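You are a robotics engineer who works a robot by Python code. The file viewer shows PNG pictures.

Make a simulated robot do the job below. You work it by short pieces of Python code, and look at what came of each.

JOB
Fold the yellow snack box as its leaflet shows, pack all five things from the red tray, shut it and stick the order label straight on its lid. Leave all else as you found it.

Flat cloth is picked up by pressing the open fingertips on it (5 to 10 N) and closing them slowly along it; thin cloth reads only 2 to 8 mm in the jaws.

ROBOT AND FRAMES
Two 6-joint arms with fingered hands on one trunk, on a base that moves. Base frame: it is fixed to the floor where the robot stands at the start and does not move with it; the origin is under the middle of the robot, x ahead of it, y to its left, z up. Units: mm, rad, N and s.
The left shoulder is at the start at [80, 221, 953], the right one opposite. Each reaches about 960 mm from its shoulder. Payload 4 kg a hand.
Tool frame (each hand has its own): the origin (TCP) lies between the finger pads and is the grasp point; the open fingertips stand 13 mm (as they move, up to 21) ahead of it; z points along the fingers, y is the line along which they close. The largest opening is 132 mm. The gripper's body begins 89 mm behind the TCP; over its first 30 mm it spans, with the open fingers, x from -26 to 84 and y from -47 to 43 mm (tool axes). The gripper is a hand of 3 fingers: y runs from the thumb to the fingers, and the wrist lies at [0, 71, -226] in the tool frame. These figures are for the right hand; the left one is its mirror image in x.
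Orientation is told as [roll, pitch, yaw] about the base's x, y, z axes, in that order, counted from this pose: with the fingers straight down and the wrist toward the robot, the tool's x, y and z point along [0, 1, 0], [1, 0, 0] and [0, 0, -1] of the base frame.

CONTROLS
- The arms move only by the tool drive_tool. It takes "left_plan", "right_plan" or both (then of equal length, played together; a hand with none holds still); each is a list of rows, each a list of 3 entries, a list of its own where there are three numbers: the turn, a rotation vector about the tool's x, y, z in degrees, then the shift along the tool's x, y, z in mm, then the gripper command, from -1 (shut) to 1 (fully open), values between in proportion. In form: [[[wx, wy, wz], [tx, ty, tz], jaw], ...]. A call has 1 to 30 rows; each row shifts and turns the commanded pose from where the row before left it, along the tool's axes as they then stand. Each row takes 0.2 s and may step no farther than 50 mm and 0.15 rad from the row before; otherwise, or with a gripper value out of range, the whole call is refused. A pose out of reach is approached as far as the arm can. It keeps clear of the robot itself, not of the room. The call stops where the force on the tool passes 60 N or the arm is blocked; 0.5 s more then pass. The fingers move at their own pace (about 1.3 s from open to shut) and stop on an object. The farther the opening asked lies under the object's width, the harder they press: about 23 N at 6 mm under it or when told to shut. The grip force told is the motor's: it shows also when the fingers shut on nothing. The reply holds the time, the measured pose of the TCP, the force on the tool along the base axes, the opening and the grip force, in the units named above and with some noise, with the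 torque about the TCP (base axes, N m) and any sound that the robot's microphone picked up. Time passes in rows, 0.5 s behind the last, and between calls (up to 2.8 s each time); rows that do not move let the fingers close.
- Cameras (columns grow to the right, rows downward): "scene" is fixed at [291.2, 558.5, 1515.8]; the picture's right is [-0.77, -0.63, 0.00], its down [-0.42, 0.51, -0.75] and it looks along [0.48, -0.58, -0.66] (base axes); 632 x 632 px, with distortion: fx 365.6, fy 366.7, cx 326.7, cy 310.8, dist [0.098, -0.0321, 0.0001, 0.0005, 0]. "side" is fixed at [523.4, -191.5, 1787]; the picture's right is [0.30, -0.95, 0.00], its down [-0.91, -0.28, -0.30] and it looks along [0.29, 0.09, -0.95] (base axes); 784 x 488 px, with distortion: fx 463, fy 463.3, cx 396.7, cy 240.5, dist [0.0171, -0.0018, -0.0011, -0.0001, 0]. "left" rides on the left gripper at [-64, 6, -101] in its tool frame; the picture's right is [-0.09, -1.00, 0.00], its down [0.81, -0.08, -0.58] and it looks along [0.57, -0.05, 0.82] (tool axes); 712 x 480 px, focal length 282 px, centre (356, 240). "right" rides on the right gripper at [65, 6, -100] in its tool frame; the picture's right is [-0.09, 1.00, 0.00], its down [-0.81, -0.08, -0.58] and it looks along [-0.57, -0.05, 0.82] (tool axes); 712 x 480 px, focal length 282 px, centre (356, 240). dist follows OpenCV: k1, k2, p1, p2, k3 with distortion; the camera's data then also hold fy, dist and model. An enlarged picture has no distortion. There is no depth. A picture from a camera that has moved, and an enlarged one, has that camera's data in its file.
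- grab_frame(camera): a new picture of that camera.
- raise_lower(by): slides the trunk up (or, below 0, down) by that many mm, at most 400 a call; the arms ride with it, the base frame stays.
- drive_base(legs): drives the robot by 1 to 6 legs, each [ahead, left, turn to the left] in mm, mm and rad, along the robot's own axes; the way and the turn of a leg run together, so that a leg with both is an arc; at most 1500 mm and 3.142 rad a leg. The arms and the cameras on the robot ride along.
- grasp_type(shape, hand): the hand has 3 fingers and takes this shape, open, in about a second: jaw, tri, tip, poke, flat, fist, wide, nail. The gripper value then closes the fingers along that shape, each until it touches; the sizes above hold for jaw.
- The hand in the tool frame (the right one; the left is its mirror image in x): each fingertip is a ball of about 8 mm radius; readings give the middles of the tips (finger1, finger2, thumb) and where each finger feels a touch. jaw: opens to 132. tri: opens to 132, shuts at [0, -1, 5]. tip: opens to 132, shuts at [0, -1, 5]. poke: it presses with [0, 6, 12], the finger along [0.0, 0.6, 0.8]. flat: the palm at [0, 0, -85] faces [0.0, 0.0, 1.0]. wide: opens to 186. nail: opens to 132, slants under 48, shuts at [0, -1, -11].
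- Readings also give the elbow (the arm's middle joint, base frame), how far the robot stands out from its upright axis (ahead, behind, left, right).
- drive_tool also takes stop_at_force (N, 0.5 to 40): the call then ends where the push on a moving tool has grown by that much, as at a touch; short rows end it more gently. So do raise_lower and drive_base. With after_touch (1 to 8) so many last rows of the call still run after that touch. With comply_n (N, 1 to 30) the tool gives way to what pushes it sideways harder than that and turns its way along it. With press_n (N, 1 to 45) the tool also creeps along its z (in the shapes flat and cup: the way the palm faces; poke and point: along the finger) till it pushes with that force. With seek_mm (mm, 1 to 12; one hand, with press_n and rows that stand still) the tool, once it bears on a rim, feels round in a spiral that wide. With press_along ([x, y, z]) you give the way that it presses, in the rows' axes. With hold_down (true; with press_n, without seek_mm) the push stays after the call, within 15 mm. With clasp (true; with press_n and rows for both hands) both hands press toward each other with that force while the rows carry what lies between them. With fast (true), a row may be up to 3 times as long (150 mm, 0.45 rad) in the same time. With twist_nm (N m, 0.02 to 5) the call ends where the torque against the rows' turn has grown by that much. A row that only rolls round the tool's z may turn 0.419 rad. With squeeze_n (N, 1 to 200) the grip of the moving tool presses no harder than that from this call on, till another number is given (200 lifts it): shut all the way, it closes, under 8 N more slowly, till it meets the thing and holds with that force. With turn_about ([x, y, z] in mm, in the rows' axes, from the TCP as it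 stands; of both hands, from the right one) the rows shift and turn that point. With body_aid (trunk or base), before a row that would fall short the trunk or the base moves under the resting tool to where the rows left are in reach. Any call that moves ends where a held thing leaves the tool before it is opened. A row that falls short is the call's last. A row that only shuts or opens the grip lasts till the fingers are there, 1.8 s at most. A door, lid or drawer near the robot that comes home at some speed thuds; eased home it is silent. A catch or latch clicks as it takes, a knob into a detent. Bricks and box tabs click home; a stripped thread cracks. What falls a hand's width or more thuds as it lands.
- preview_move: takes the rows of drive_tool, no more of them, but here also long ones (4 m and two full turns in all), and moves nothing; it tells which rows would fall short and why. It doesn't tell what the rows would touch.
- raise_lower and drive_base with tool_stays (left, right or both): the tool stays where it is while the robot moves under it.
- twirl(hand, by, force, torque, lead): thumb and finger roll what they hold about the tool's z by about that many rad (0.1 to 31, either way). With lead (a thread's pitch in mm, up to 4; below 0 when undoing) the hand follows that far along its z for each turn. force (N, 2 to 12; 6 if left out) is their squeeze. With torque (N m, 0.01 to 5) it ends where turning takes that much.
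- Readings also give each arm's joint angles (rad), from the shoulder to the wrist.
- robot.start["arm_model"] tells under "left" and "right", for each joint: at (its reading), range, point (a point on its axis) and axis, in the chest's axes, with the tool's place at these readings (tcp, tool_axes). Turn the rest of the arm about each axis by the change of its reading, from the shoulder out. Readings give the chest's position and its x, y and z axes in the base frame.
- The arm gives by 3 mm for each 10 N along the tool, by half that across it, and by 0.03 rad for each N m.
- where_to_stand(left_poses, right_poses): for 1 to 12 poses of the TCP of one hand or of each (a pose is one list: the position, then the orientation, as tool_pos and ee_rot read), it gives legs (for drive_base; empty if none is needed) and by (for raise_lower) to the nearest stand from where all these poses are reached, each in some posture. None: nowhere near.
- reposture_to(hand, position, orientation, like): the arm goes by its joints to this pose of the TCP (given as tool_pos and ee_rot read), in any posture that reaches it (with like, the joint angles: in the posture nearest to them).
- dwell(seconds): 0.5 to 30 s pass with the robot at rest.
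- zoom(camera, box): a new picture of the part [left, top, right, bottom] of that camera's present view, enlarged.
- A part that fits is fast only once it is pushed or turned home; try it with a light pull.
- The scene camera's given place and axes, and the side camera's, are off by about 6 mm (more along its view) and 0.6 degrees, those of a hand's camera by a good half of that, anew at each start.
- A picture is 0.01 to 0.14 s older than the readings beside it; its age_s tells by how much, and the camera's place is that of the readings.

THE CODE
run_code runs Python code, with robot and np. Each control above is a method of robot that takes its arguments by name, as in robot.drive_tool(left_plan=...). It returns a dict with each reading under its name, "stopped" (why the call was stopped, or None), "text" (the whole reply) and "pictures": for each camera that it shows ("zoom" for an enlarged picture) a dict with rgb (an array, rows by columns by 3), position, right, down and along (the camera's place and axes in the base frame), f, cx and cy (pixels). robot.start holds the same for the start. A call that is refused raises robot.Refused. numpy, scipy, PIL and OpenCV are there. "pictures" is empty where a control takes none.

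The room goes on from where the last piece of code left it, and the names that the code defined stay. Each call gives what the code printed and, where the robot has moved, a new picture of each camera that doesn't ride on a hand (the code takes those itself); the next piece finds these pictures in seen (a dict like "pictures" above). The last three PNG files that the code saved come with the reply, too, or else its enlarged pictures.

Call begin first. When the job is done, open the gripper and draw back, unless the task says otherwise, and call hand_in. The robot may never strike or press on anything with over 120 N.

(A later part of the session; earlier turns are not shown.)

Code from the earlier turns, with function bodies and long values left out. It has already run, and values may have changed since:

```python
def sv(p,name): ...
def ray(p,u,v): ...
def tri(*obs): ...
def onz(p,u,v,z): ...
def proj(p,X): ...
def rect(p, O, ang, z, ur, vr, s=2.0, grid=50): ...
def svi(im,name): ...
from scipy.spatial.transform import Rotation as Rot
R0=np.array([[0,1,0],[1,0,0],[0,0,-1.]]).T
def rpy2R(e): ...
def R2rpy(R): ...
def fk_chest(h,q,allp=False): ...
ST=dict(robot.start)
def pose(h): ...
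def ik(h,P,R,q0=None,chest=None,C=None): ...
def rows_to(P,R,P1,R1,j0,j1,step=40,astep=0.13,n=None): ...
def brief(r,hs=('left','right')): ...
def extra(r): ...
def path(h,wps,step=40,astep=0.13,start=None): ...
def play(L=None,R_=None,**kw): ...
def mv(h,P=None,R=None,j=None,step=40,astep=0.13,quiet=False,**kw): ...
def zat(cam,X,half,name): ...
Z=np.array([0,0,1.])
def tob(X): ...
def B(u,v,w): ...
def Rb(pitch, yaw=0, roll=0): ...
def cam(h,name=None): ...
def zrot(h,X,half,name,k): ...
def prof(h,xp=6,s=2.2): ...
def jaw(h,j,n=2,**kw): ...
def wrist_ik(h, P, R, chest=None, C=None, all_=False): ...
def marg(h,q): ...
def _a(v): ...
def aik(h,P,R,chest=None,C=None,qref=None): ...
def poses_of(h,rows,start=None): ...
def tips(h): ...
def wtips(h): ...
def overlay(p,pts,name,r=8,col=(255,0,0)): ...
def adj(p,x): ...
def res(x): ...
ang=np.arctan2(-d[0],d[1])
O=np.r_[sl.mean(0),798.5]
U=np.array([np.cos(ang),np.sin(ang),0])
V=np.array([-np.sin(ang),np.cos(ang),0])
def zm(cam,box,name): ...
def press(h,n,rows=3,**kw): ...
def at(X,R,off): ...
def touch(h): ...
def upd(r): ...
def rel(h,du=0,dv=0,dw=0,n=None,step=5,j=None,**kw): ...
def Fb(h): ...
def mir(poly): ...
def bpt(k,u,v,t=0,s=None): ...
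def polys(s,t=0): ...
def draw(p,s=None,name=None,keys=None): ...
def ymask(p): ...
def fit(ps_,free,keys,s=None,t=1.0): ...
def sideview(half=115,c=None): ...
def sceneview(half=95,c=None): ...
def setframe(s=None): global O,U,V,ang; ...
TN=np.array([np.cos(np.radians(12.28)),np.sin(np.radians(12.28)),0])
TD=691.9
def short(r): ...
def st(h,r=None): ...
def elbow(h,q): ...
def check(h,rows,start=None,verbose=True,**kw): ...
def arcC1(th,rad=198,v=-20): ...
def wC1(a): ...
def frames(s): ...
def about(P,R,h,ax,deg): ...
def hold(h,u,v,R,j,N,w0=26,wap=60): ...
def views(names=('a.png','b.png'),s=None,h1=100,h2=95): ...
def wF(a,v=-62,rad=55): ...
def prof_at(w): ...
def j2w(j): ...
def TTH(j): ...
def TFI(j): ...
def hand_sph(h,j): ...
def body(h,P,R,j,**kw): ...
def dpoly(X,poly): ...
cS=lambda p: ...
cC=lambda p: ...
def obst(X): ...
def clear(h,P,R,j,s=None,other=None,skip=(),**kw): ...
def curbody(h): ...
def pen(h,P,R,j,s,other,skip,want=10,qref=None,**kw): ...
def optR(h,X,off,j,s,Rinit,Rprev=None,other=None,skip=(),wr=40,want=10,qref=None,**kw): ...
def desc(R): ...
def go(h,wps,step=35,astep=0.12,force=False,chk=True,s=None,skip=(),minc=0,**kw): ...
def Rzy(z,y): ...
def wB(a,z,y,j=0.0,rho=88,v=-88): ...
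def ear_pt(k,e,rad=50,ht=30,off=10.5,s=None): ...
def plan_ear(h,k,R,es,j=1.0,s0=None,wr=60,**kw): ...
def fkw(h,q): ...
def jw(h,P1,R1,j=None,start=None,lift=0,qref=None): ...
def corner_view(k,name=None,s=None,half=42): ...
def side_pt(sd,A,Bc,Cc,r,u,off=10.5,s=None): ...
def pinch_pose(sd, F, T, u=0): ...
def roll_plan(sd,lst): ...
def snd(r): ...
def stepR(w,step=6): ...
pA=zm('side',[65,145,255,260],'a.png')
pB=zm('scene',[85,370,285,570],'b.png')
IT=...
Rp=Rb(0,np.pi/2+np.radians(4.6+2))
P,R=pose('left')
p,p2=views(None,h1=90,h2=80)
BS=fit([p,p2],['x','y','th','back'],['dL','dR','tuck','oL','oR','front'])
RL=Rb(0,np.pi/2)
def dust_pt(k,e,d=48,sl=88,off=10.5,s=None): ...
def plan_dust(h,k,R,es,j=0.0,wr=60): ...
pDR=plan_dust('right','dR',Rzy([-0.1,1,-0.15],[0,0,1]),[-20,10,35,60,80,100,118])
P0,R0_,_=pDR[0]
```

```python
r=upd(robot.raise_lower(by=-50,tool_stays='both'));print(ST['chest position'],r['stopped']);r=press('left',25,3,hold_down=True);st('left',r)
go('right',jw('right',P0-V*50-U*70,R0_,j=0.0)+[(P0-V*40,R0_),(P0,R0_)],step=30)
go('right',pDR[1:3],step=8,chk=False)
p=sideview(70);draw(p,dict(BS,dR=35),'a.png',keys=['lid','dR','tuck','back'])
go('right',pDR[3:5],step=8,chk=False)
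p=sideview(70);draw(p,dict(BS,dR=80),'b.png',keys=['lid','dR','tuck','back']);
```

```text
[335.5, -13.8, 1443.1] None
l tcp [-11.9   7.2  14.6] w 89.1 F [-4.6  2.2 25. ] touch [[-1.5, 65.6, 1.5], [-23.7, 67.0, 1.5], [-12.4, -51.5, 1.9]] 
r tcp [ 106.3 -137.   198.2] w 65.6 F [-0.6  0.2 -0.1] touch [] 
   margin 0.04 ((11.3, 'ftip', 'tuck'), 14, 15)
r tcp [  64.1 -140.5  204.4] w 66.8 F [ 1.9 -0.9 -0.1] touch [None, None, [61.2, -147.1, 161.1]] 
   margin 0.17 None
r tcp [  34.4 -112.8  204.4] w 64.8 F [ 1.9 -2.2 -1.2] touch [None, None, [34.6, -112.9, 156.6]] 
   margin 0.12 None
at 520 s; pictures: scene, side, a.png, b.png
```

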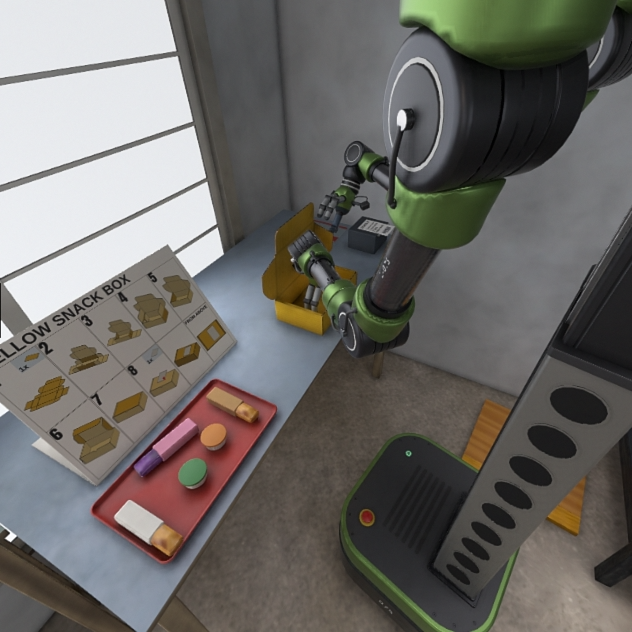

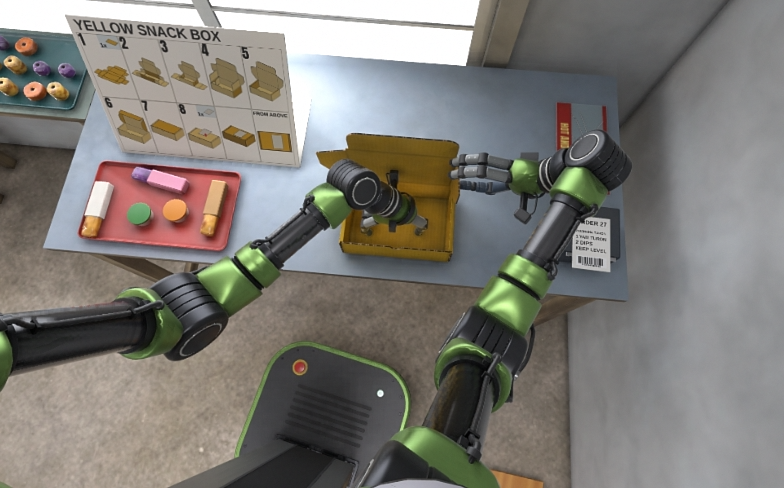

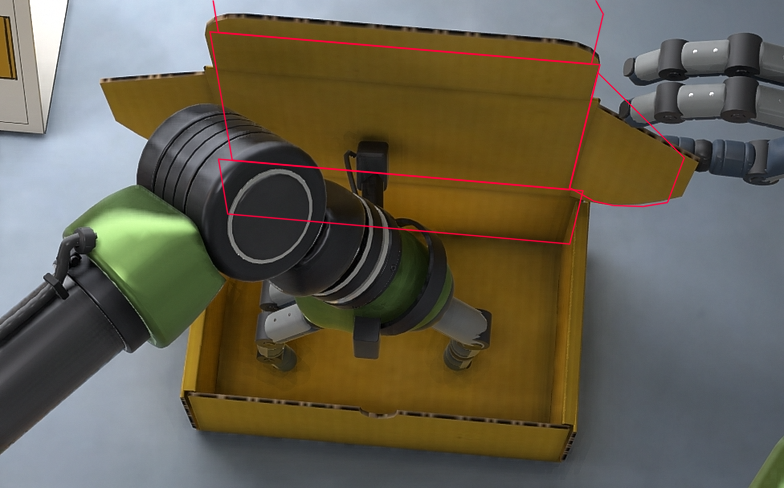

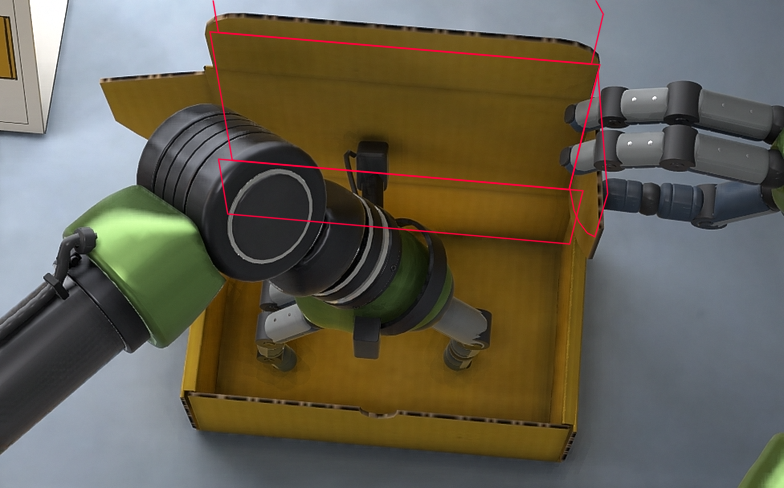

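```python
go('right',pDR[5:],step=8,chk=False);r=upd(robot.dwell(seconds=4))
p=zat('side',B(50,-100,160),42,None);draw(p,dict(BS,dR=118),'a.png',keys=['lid','dR'])
go('right',[pDR[5],pDR[4]],step=10,chk=False);r=rel('right',dv=-45,step=15);r=upd(robot.dwell(seconds=1))
p=zat('side',B(50,-100,160),42,None);draw(p,dict(BS,dR=90),'b.png',keys=['lid','dR']);sv(p,'c.png')
```

```text
r tcp [ 33.1 -83.  203.4] w 65.8 F [-0.2 -1.9  1. ] touch [None, None, [44.0, -83.2, 156.1]] 
   margin 0.12 None
r tcp [  35.4 -114.1  203.2] w 65.3 F [-1.1 -0.3  0.2] touch [] 
   margin 0.12 None
at 529 s; pictures: scene, side, a.png, b.png, c.png
```

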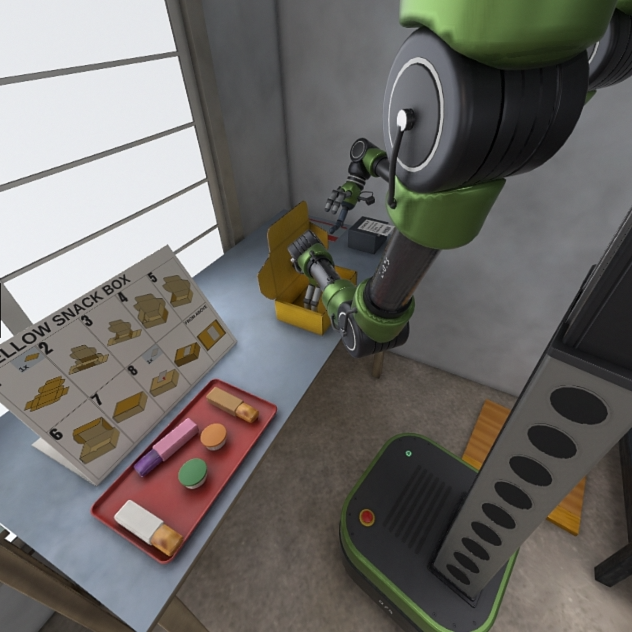

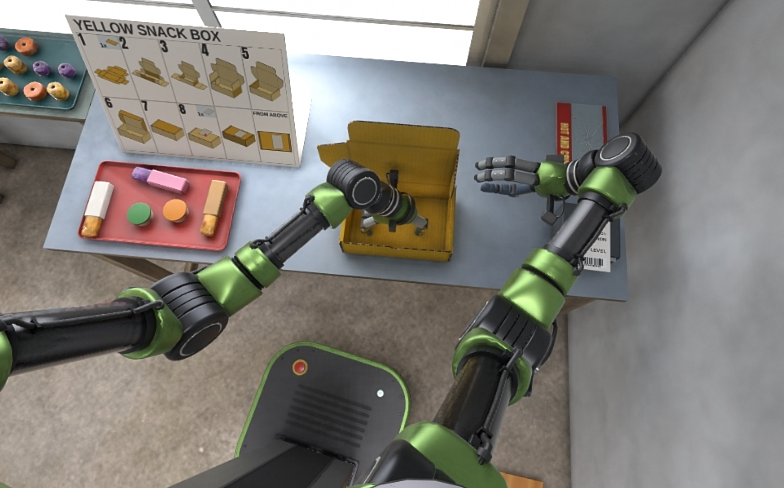

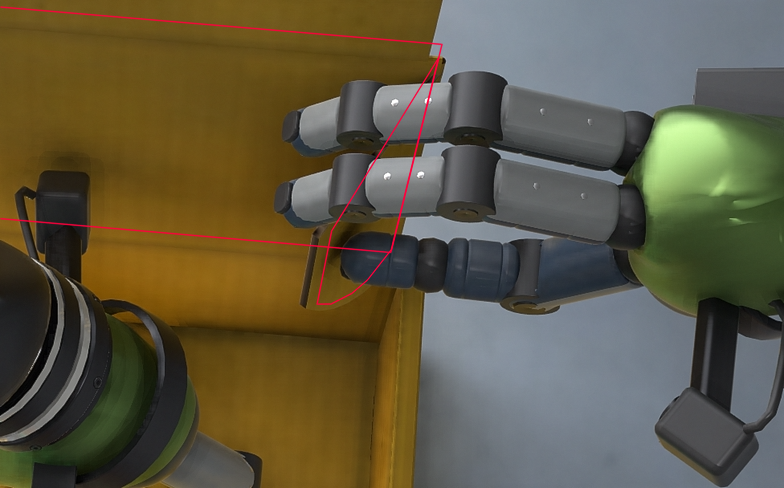

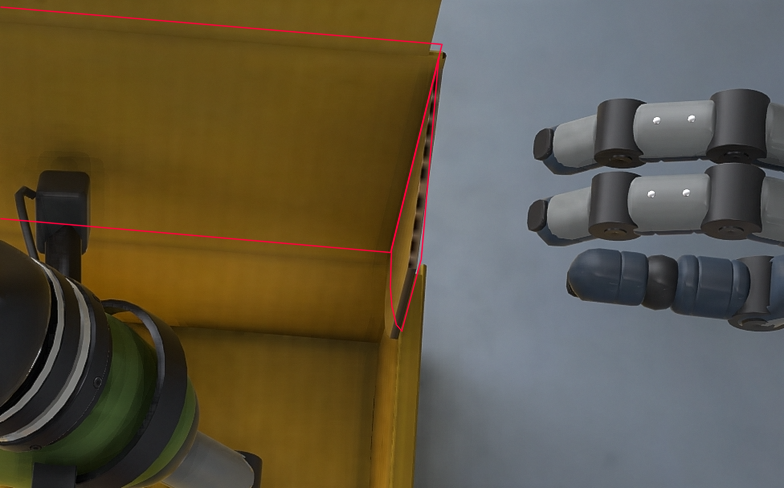

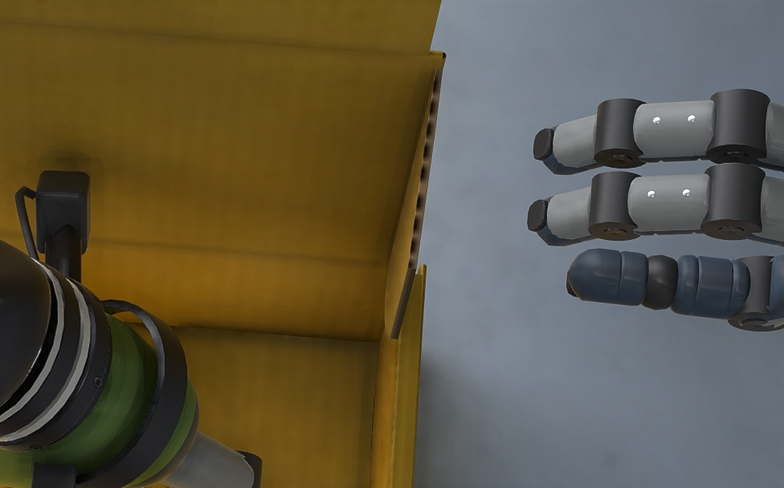

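```python
BS.update(dR=91.5,back=87.5,lid=1)
rel('left',dw=15,step=8);P,R=pose('left')
go('left',[(B(-25,10,110),R),(B(-50,200,140),R)],step=30)
P,R=pose('right');w0=(P-V*70-U*70-Z*10,R,0.4)
RH=Rzy([0.12,0,-1],[-0.25,-1,0])
go('right',[w0]+jw('right',B(-70,-190,125),RH,j=0.4,start=w0)+[(B(-25,0,112),RH),(B(-14,0,50),RH)],step=40,astep=0.14)
RH=Rb(0,-np.pi/2-0.2)
hold('right',-13,0,RH,0.4,25,wap=36)
p,p2=views(None,h1=90,h2=80);BS=fit([p,p2],['x','y','th','back','lid'],['dL','tuck','oL','oR','front']);setframe();draw(p,name='a.png')
pDL=plan_dust('left','dL',Rzy([0.05,-1,-0.2],[0,0,1]),[-20,10,35,60,80,100,117])
```

```text
l tcp [-49.1 199.8 139.1] w 92.1 F [-0.7  0.4  0.3] touch [] 
   margin 0.32 ((6.5, 'cam', 'lid'), 0, 11)
r tcp [-16.5  -1.5  50.1] w 93.6 F [-0.6 -0.2  1.2] touch [] 
   margin 0.03 ((18.2, 'fmid', 'front'), 47, 48)
right margin 0.48 jump 0.15 elbow 275 (0, [-0.16, 0.12, 0.0, 1.52, 0.69, -1.53, 1.74])
r tcp [-12.4   1.1  14.8] w 92.2 F [-5.4  0.2 25. ] touch [[-15.1, -59.0, 1.4], [-36.8, -54.3, 1.7], [-2.6, 60.7, 1.8]] 
{'x': 853.9, 'y': -90.3, 'th': 12.3, 'back': 89.9, 'lid': -2.4} inl 0.68
-20 0 z[ 0.05 -0.98 -0.2 ] y[ 0.01 -0.2   0.98] [ 0.13  0.22  0.    1.55  0.67 -1.65 -1.34] [(14.8, 'tmid', 'dL'), (20.8, 'ftip', 'tuck'), (21.4, 'tprox', 'dL')]
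10 0 z[ 0.05 -0.98 -0.2 ] y[ 0.01 -0.2   0.98] [ 0.14  0.16  0.    1.64  0.67 -1.68 -1.34] [(2.1, 'tmid', 'dL'), (21.7, 'tprox', 'dL'), (28.3, 'ftip', 'tuck')]
35 0 z[ 0.05 -0.98 -0.2 ] y[ 0.01 -0.2   0.98] [ 0.13  0.1   0.    1.71  0.67 -1.68 -1.32] [(6.8, 'tmid', 'dL'), (25.0, 'ftip', 'tuck'), (29.1, 'tprox', 'dL')]
60 0 z[ 0.05 -0.98 -0.2 ] y[ 0.01 -0.2   0.98] [ 0.09  0.06  0.    1.76  0.67 -1.67 -1.28] [(10.4, 'tmid', 'dL'), (24.7, 'ftip', 'tuck'), (29.8, 'fmid', 'tuck')]
80 0 z[ 0.05 -0.98 -0.2 ] y[ 0.01 -0.2   0.98] [ 0.05  0.04  0.    1.78  0.66 -1.65 -1.25] [(11.9, 'tmid', 'dL'), (27.3, 'ftip', 'tuck'), (29.5, 'fmid', 'tuck')]
100 0 z[ 0.05 -0.98 -0.2 ] y[ 0.01 -0.2   0.98] [ 0.01  0.04  0.    1.79  0.65 -1.62 -1.22] [(12.1, 'tmid', 'dL'), (30.4, 'ftip', 'tuck'), (30.5, 'fmid', 'tuck')]
117 0 z[ 0.05 -0.98 -0.2 ] y[ 0.01 -0.2   0.98] [-0.02  0.05  0.    1.77  0.64 -1.6  -1.19] [(11.1, 'tmid', 'dL'), (28.8, 'ftip', 'tuck'), (28.9, 'fmid', 'tuck')]
at 548 s; pictures: scene, side, a.png
```

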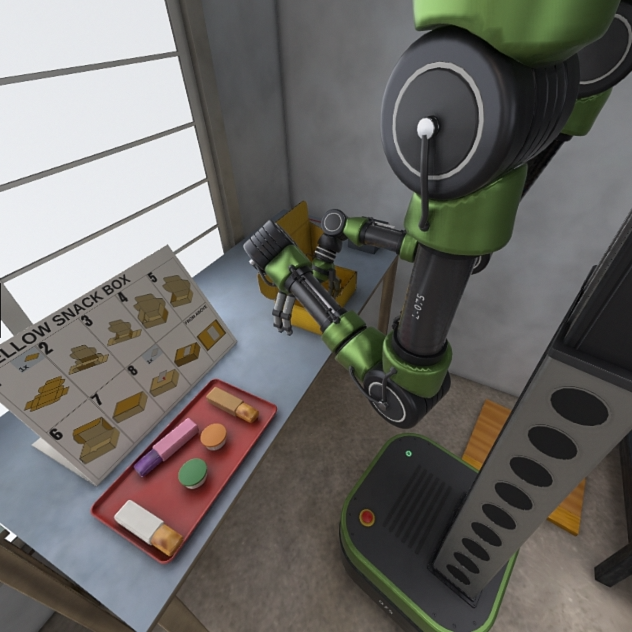

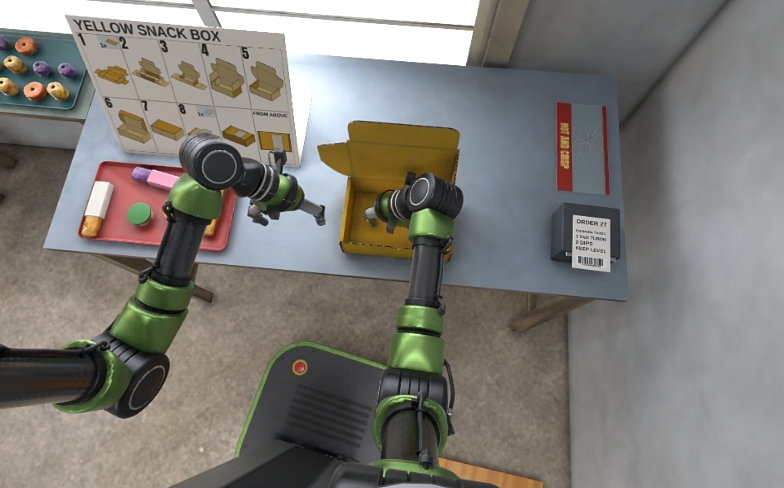

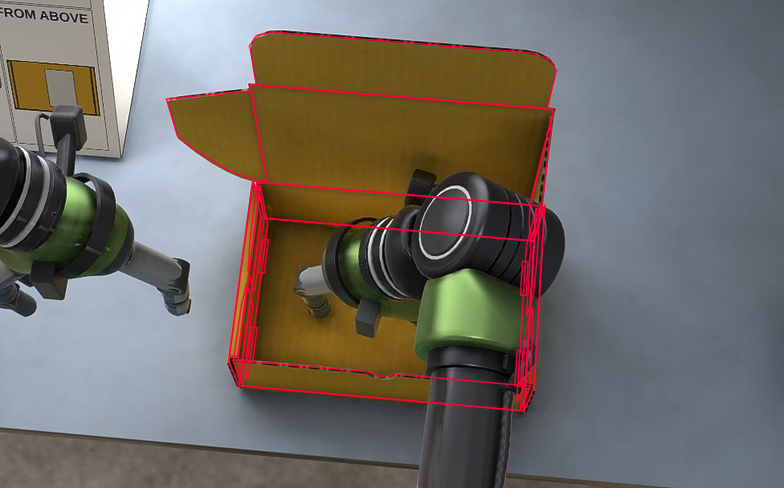

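```python
P0,R0_,_=pDL[0];P,R=pose('left');w0=(P+V*40-U*30+Z*20,R,0.0)
go('left',[w0]+jw('left',P0+V*55-U*90,R0_,j=0.0,start=w0)+[(P0+V*42,R0_),(P0,R0_)],step=40,astep=0.14)
go('left',pDL[1:],step=8,chk=False);r=upd(robot.dwell(seconds=4))
p=zat('side',B(50,100,160),42,None);draw(p,dict(BS,dL=118),'a.png',keys=['lid','dL'])
go('left',[pDL[5],pDL[4]],step=10,chk=False);r=rel('left',dv=70,du=-40,step=15);r=upd(robot.dwell(seconds=1))
p=zat('side',B(50,100,160),42,None);draw(p,dict(BS,dL=90),'b.png',keys=['lid','dL']);sv(p,'c.png')
```

```text
l tcp [107.4 136.3 200.4] w 65.2 F [-0.3  0.4  0.5] touch [] 
   margin 0.23 ((14.7, 'ttip', 'dL'), 39, 43)
l tcp [ 29.4  92.6 204.9] w 64.3 F [-0.5  2.1  1. ] touch [None, None, [34.3, 87.7, 158.3]] 
   margin 0.33 None
l tcp [ 32.2 117.  203.2] w 65.5 F [ 0.  -0.4  0.8] touch [] 
   margin 0.36 None
at 571 s; pictures: scene, side, a.png, b.png, c.png
```

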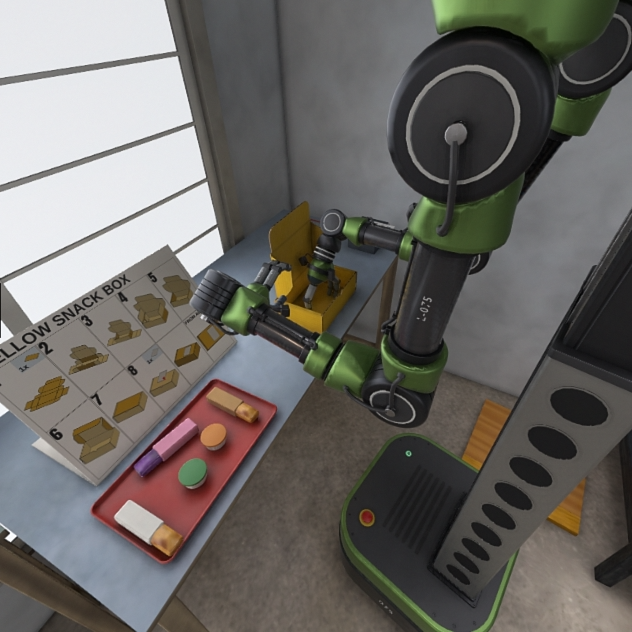

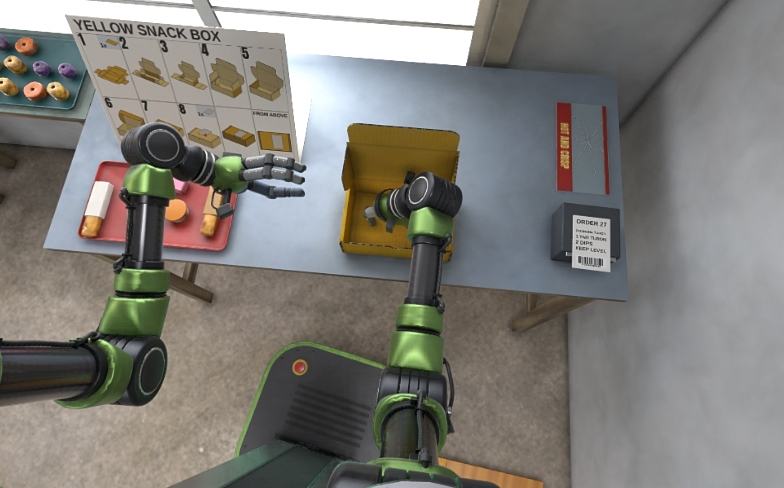

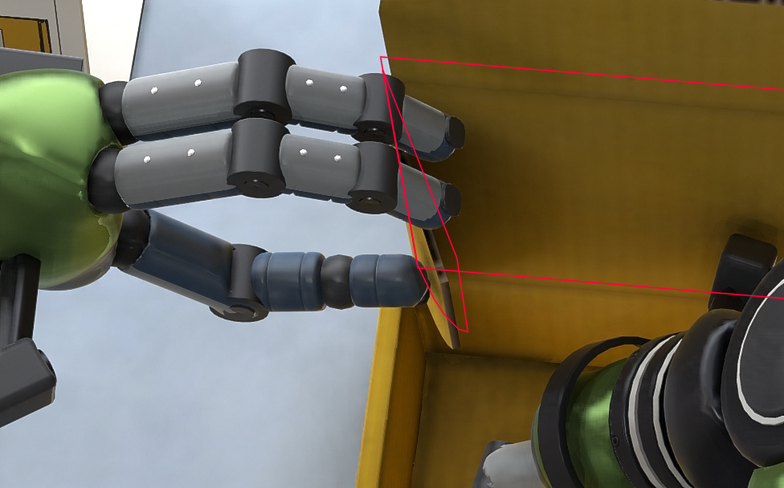

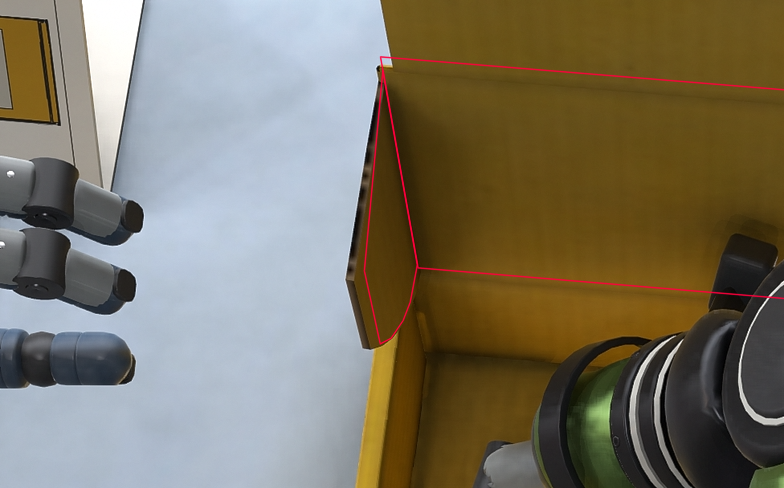

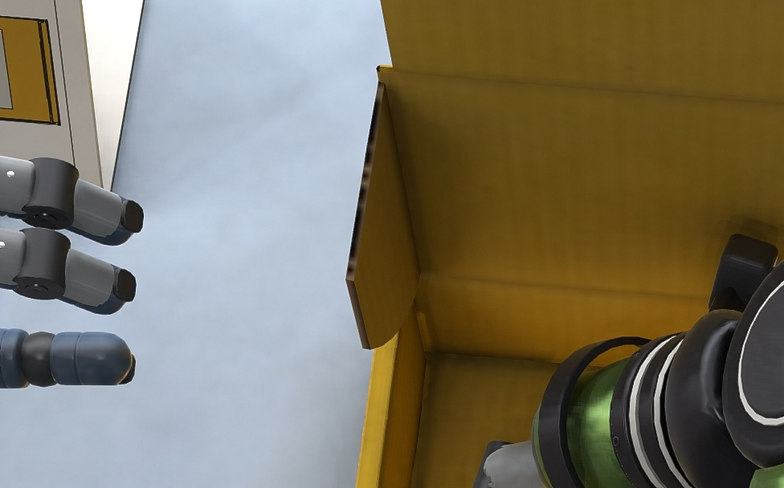

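```python
X,_=dust_pt('dL',122);R=pDL[-1][1];wl=(at(X,R,TTH(0)),R,0.0)
go('left',[pDL[4],pDL[5],pDL[6],wl],step=10,chk=False);r=upd(robot.dwell(seconds=4))
go('left',[pDL[5],pDL[4]],step=10,chk=False);r=rel('left',dv=70,du=-40,step=15);r=upd(robot.dwell(seconds=1))
p=zat('side',B(50,100,160),42,None);draw(p,dict(BS,dL=90),'b.png',keys=['lid','dL']);
```

```text
l tcp [ 33.7  83.9 204.2] w 66.0 F [0.  2.5 0.9] touch [None, None, [38.3, 79.2, 155.4]] 
   margin 0.25 None
l tcp [ 33.2 119.1 203.7] w 65.2 F [-0.5  0.2 -0.5] touch [] 
   margin 0.36 None
at 583 s; pictures: scene, side, b.png
```

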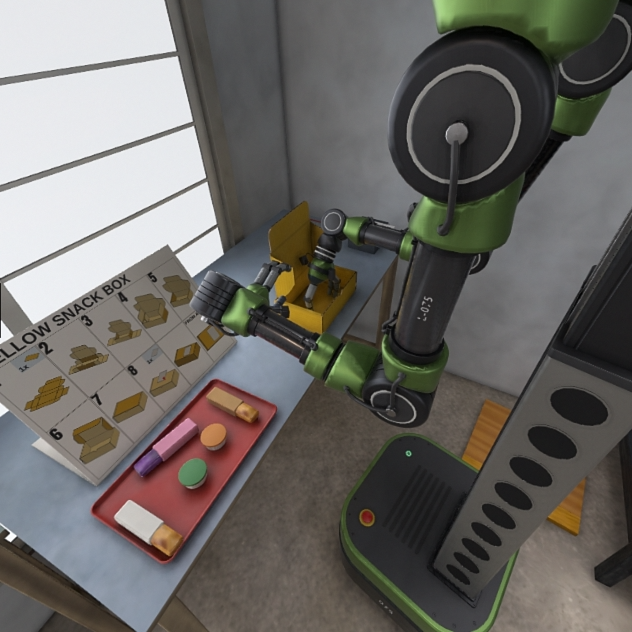

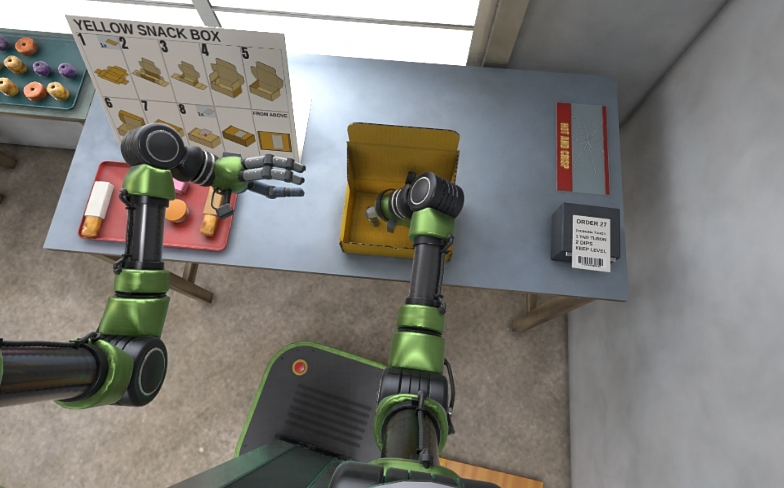

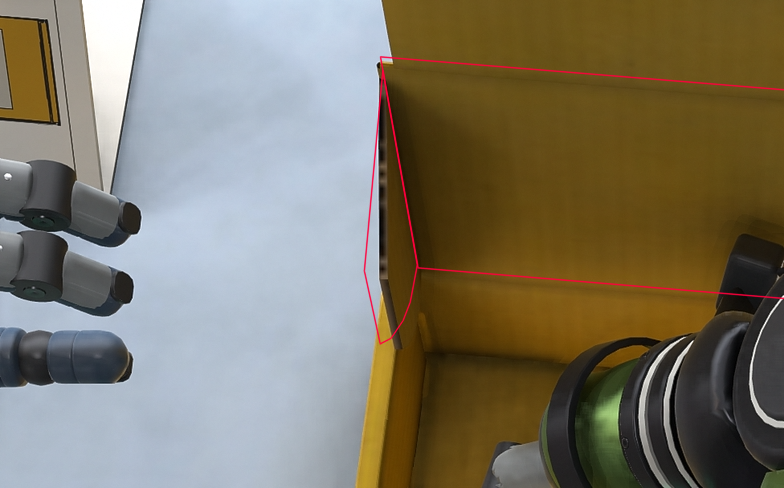

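```python
BS.update(dL=95,back=90,lid=-1.5)
rel('right',dw=15,step=8);P,R=pose('right')
RH=Rzy([0.2,0,-1],[-0.3,-1,0])
go('right',[(B(-30,0,70),RH),(B(-45,0,112),RH),(B(-100,-150,135),RH)],step=30,minc=-1)
def ctr(k,z=824): return np.mean([onz(pA,*a,z)+onz(pB,*b,z) for a,b in IT[k]],0)/2
for k in IT: print(k,ctr(k))
ends={'brown':((584,383),(535,168)),'pink':((274,131),(166,326)),'white':((99,389),(295,560))}
AX={}
for k in ends:
    X=[tri((pA,*a),(pB,*b))[0] for a,b in IT[k]]
    if k=='pink': far,near=(X[1]+X[2])/2,(X[0]+X[3])/2
    else: far,near=(X[0]+X[1])/2,(X[2]+X[3])/2
    d=near-far;d[2]=0;d/=np.linalg.norm(d);e=onz(pA,*ends[k][0],812);AX[k]=(far,d)
    print(k,'closed end',far,'dir',np.degrees(np.arctan2(d[1],d[0])).round(1),'sleeve',np.linalg.norm(near-far).round(1),'to end',((e-far)@d).round(1))
def Rgrip(yaw,lean):
    # yaw: base-frame heading of tool y; lean about tool y (fingers lean towards -x of the tool)
    return Rot.from_euler('z',yaw).as_matrix()@R0@Rot.from_euler('y',-lean).as_matrix()
far,d=AX['brown'];yw=np.arctan2(-d[1],-d[0])+np.pi/2;Rg=Rgrip(yw,0.2);print(desc(Rg))
G=far+d*55;G[2]=823
P,R=pose('left');w0=(P+V*60-U*60,R,0.0)
go('left',[w0]+jw('left',G+Z*70,Rg,j=0.0,start=w0),step=40,astep=0.14)
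pH=cam('left');overlay(pH,[far,far+d*83,G],'a.png',r=2)
```

```text
r tcp [-100.2 -151.6  132.6] w 93.2 F [-0.4  0.3  0.3] touch [] 
   margin 0.15 ((2.3, 'fmid', 'front'), 1, 10)
brown [784.22 316.7  824.  ]
pink [790.33 436.14 824.  ]
white [703.16 561.52 824.  ]
green [699.43 458.59 824.  ]
orange [730.47 387.66 824.  ]
brown closed end [824.2  324.09 823.7 ] dir -169.5 sleeve 81.3 to end 128.1
pink closed end [791.18 395.42 823.8 ] dir 91.7 sleeve 81.3 to end 129.0
white closed end [741.87 569.84 825.33] dir -167.6 sleeve 80.2 to end 126.4
z[ 0.2  -0.01 -0.98] y[0.03 1.   0.  ]
l tcp [  3.6 412.5  91.6] w 65.2 F [-0.4 -0.6 -0.4] touch [] 
   margin 0.12 ((76.7, 'ftip', 'table'), 32, 33)
at 595 s; pictures: scene, side, a.png
```

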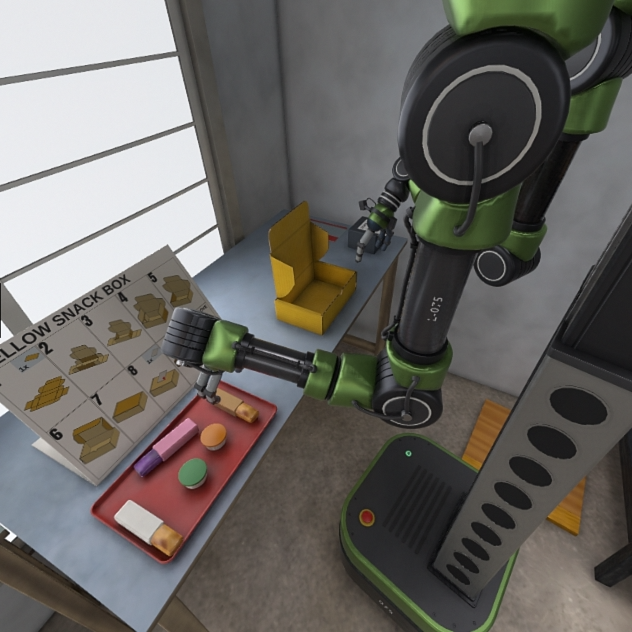

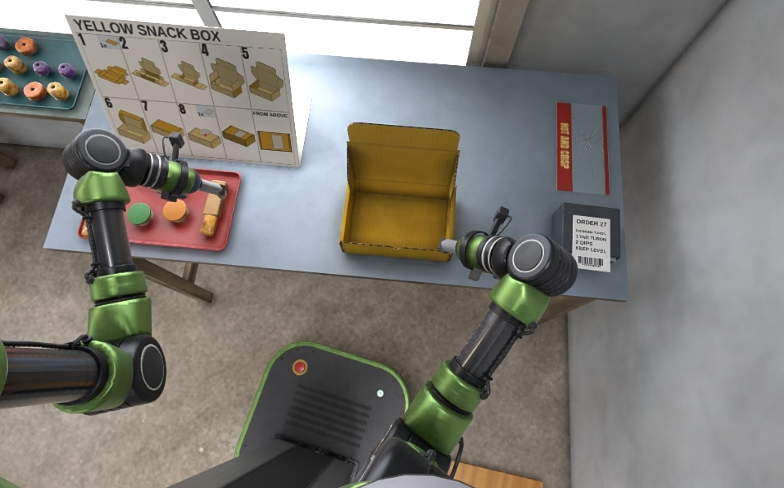

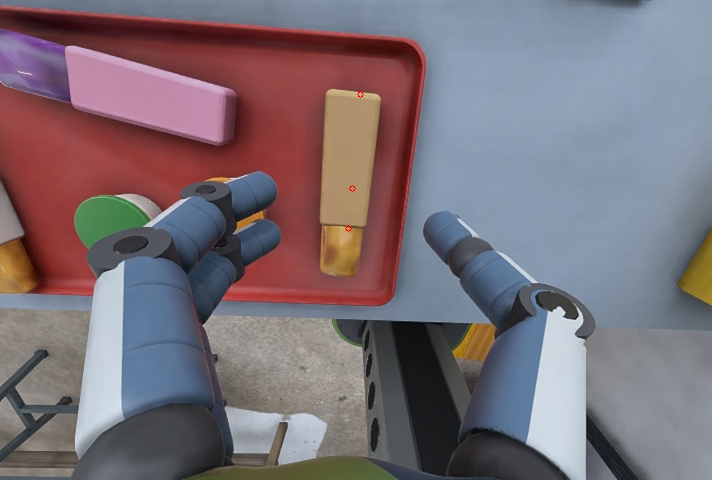

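```python
far,d=AX['white'];yw=np.arctan2(-d[1],-d[0])+np.pi/2;Rg=Rgrip(yw,0.2)
G=far+d*58;G[2]=823
go('left',[(G+Z*70,Rg,-0.15)],step=40)
pH2=cam('left');overlay(pH2,[far,far+d*83,G],'a.png',r=2)
pz=zat('left',G,110,'b.png')
```

```text
left margin -0.13 jump 0.10 elbow 251 (6, [1.08, 0.22, 0.0, 1.55, 0.68, -2.14, 0.89])
Traceback (most recent call last):
  File "code102", line 4, in <module>
    go('left',[(G+Z*70,Rg,-0.15)],step=40)
    ~~^^^^^^^^^^^^^^^^^^^^^^^^^^^^^^^^^^^^
  File "code46", line 11, in go
    check(h,rows);raise Exception(f'not run: margin {m} worst {worst}')
                  ^^^^^^^^^^^^^^^^^^^^^^^^^^^^^^^^^^^^^^^^^^^^^^^^^^^^^
Exception: not run: margin -0.12924387641302948 worst ((76.3, 'ftip', 'table'), 0, 7)
at 595 s; pictures: none, as the robot has not moved
```

```python
def gpose(k,al=58,lean=0.2,z=823):
    far,d=AX[k];yw=np.arctan2(-d[1],-d[0])+np.pi/2;G=far+d*al;G[2]=z;return G,Rgrip(yw,lean)
for ch in ([336,-14,1443],[336,-14,1530],[336,100,1500],[300,130,1480],[336,130,1530]):
    o=[]
    for k in('white','pink','brown'):
        G,Rg=gpose(k)
        for dz in(0,80):
            q=aik('left',G+Z*dz,Rg,chest=ch);o.append(None if q is None else round(marg('left',q),2))
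    for h,P,R in[('left',B(10,-40,20),Rgrip(ang+np.pi/2,0.2)),('left',B(10,-40,110),Rgrip(ang+np.pi/2,0.2)),('left',B(22,33,20),Rgrip(ang+np.pi/2,0.3)),('right',B(0,0,15),Rb(0,-np.pi/2)),('right',B(0,0,110),Rb(0,-np.pi/2))]:
        q=aik(h,P,R,chest=ch);o.append(None if q is None else round(marg(h,q),2))
    print(ch,o)
G,Rg=gpose('pink');print(desc(Rg))
```

```text
[336, -14, 1443] [0.04, -0.14, -0.12, -0.36, 0.34, 0.17, 0.85, 0.73, 0.98, 0.42, 0.21]
[336, -14, 1530] [0.29, 0.06, None, -0.1, 0.53, 0.35, 0.55, 0.84, 0.83, 0.64, 0.4]
[336, 100, 1500] [0.22, 0.03, -0.05, -0.31, 0.69, 0.51, None, 0.66, 0.66, 0.4, 0.17]
[300, 130, 1480] [0.25, 0.07, -0.09, -0.35, 0.71, 0.53, None, 0.46, 0.45, 0.36, 0.12]
[336, 130, 1530] [0.32, 0.13, 0.04, -0.24, 0.82, 0.64, None, 0.4, 0.26, 0.45, 0.2]
z[-0.04 -0.2  -0.98] y[ 0.98 -0.18  0.  ]
at 595 s; pictures: none, as the robot has not moved
```

```python
r=upd(robot.raise_lower(by=85,tool_stays='both'));print(ST['chest position'])
G,Rg=gpose('white')
go('left',[(G+Z*60,Rg,-0.15)],step=40)
far,d=AX['white'];pH2=cam('left');overlay(pH2,[far,far+d*83,G],'a.png',r=2)
pz=zat('left',G,110,'b.png')
Gp,Rp=gpose('pink');Rp=Rgrip(np.arctan2(Rp[1,1],Rp[0,1])+np.pi,0.2);print(aik('left',Gp,Rp),aik('left',Gp+Z*80,Rp))
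```

```text
[338.4, -12.3, 1524.4]
l tcp [-28.3 668.   81.2] w 56.0 F [-0.9  0.6 -1.6] touch [] 
   margin 0.09 ((66.7, 'ftip', 'table'), 6, 7)
[ 0.57 -0.    0.    1.37  0.32 -0.7   2.35] [ 0.57 -0.05  0.    1.65  0.26 -0.93  2.44]
at 599 s; pictures: scene, side, a.png, b.png
```

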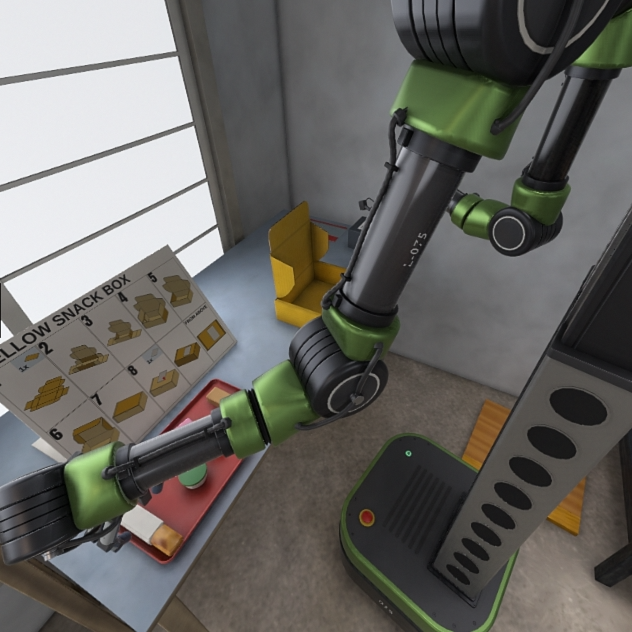

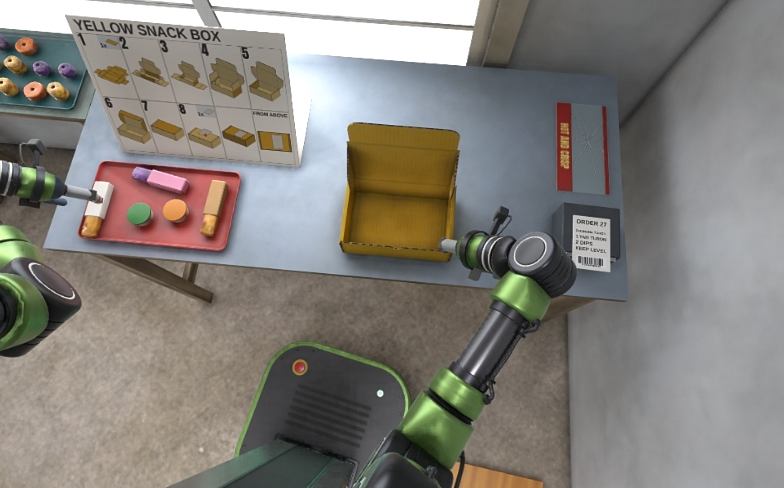

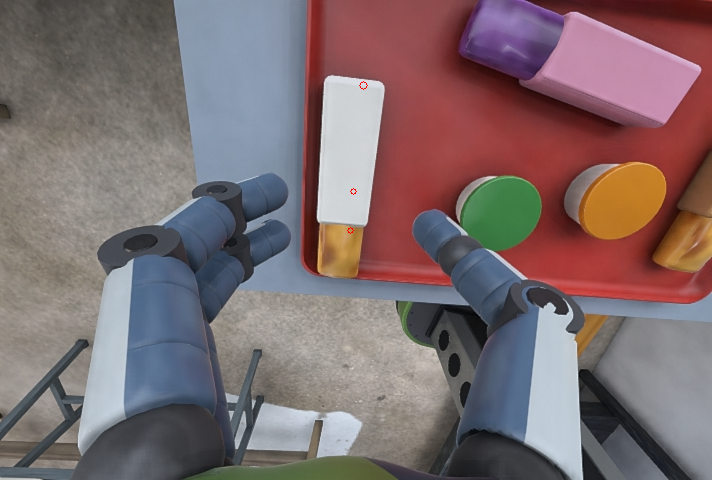

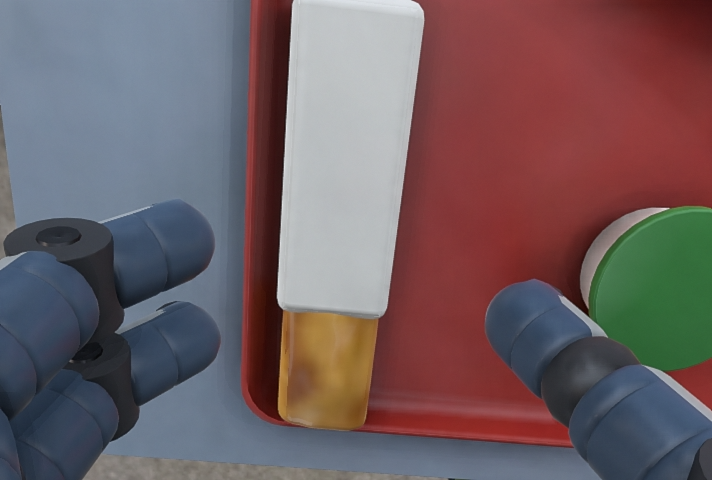

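```python
import inspect
print(pose('left'), pose('right'))
print(BS)
p=cam('left','l.png')
a=robot.grab_frame(camera='side'); 
from PIL import Image
Image.fromarray(a['pictures']['side']['rgb']).save('side.png')
a=robot.grab_frame(camera='scene'); 
Image.fromarray(a['pictures']['scene']['rgb']).save('scene.png')
```

```text
(array([684.1, 556.4, 882.2]), array([[-0.96, -0.22,  0.19],
       [-0.22,  0.98,  0.04],
       [-0.19, -0.  , -0.98]])) (array([ 786.4, -258.9,  933.2]), array([[ 0.98, -0.07,  0.19],
       [-0.07, -1.  ,  0.04],
       [ 0.19, -0.05, -0.98]]))
{'front': 90.31370970022127, 'back': 90, 'lid': -1.5, 'tuck': 0.0, 'eFL': 90, 'eBL': 90, 'oL': 90, 'sL': 90, 'iL': 90, 'dL': 95, 'eFR': 90, 'eBR': 90, 'oR': 90, 'sR': 90, 'iR': 90, 'dR': 91.5, 'x': 853.944731195328, 'y': -90.26527947377197, 'th': 12.286666632401264, 'tilt': 0}
at 599 s; pictures: l.png, side.png, scene.png
```

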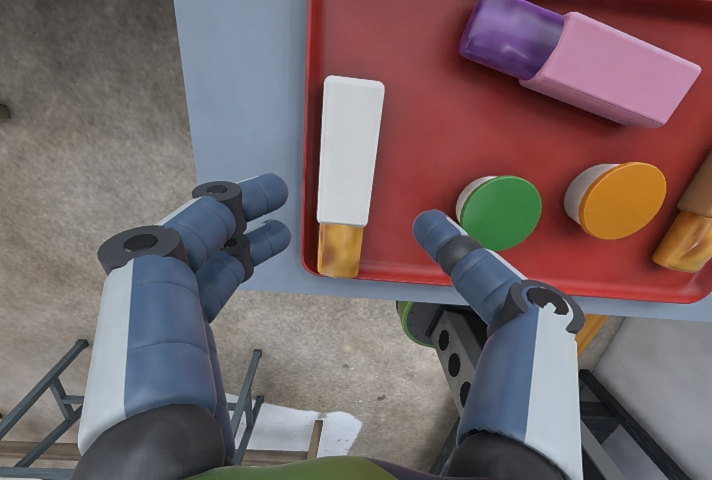

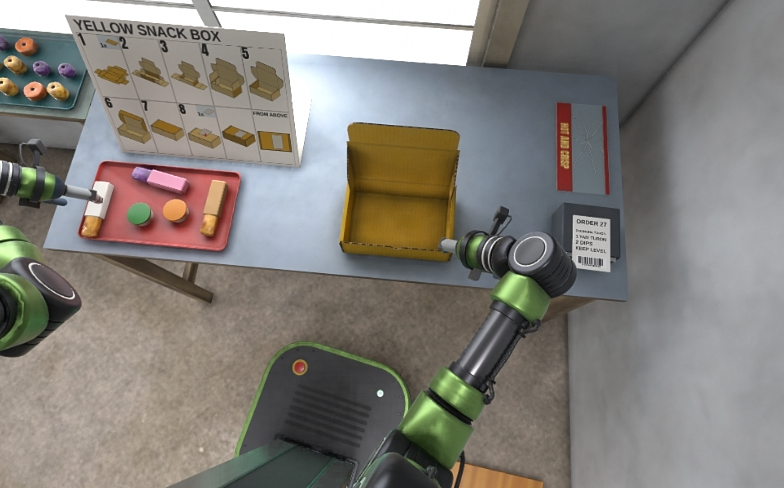

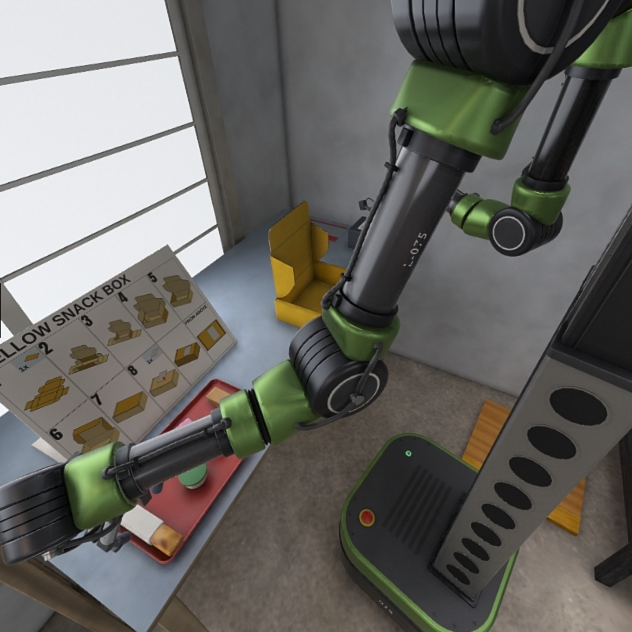

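```python
p1=zm('side',[105,95,215,163],'z1.png')
p2=zm('side',[195,100,305,168],'z2.png')
p3=zm('side',[540,200,650,280],'z3.png')
```

```text
at 599 s; pictures: z1.png, z2.png, z3.png
```

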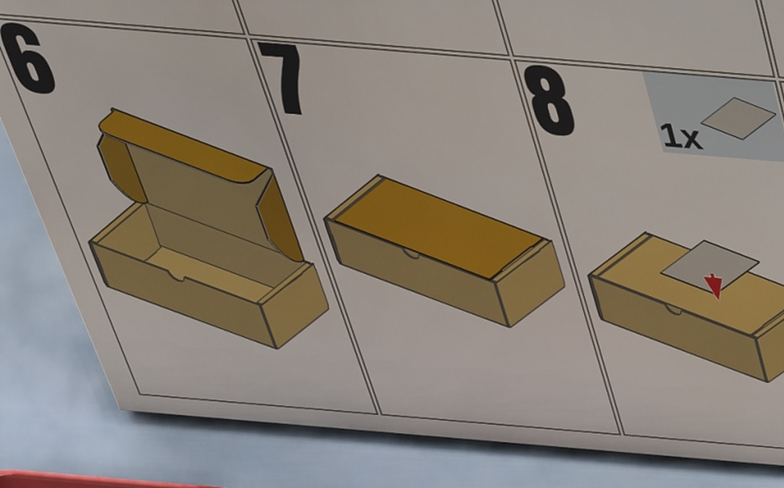

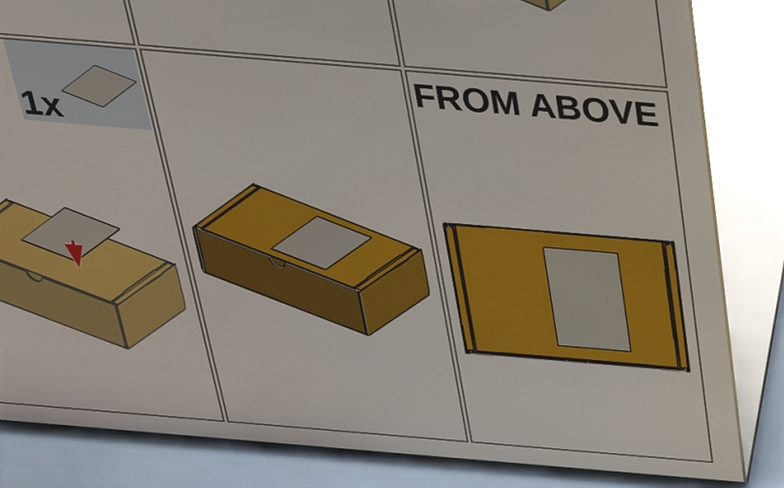

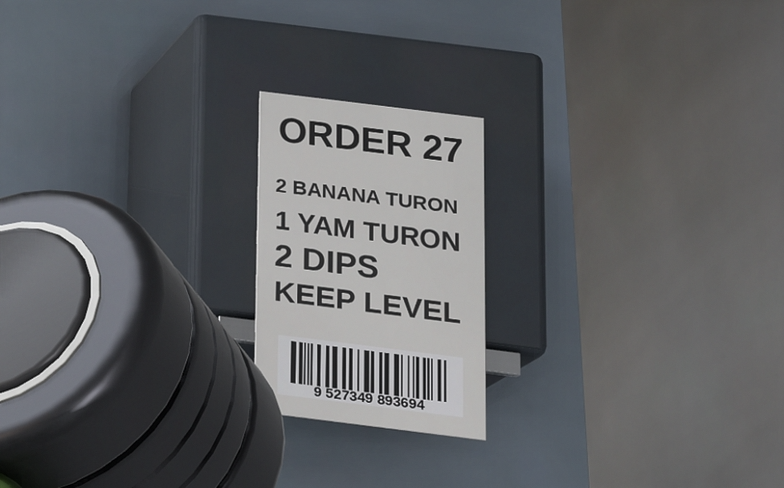

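```python
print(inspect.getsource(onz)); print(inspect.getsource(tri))
pz=zm('left',[260,50,480,290],'z1.png')
print(pz['rgb'].shape)
p=cam('left')
for nm,px,z in [('sl far L',(324,76),824),('sl far R',(384,83),824),('sl near L',(318,222),824),('sl near R',(368,226),824),('end L',(318,274),822),('end R',(358,278),822),('rim',(306,150),812),('rim2',(304,250),812)]:
    X=onz(p,px,z);print(nm,np.round(X,1),np.round(tob(X),1))
print(tob(gpose('white')[0]),wtips('left'))
```

```text
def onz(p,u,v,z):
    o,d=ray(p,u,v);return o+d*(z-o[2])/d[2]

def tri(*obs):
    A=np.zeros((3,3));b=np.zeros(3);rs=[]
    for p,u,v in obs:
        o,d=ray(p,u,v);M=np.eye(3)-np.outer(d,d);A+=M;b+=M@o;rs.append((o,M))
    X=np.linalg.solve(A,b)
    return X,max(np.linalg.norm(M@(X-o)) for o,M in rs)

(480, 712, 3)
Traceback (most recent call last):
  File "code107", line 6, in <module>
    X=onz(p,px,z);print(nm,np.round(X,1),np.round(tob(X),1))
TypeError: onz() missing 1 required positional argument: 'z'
at 599 s; pictures: z1.png
```

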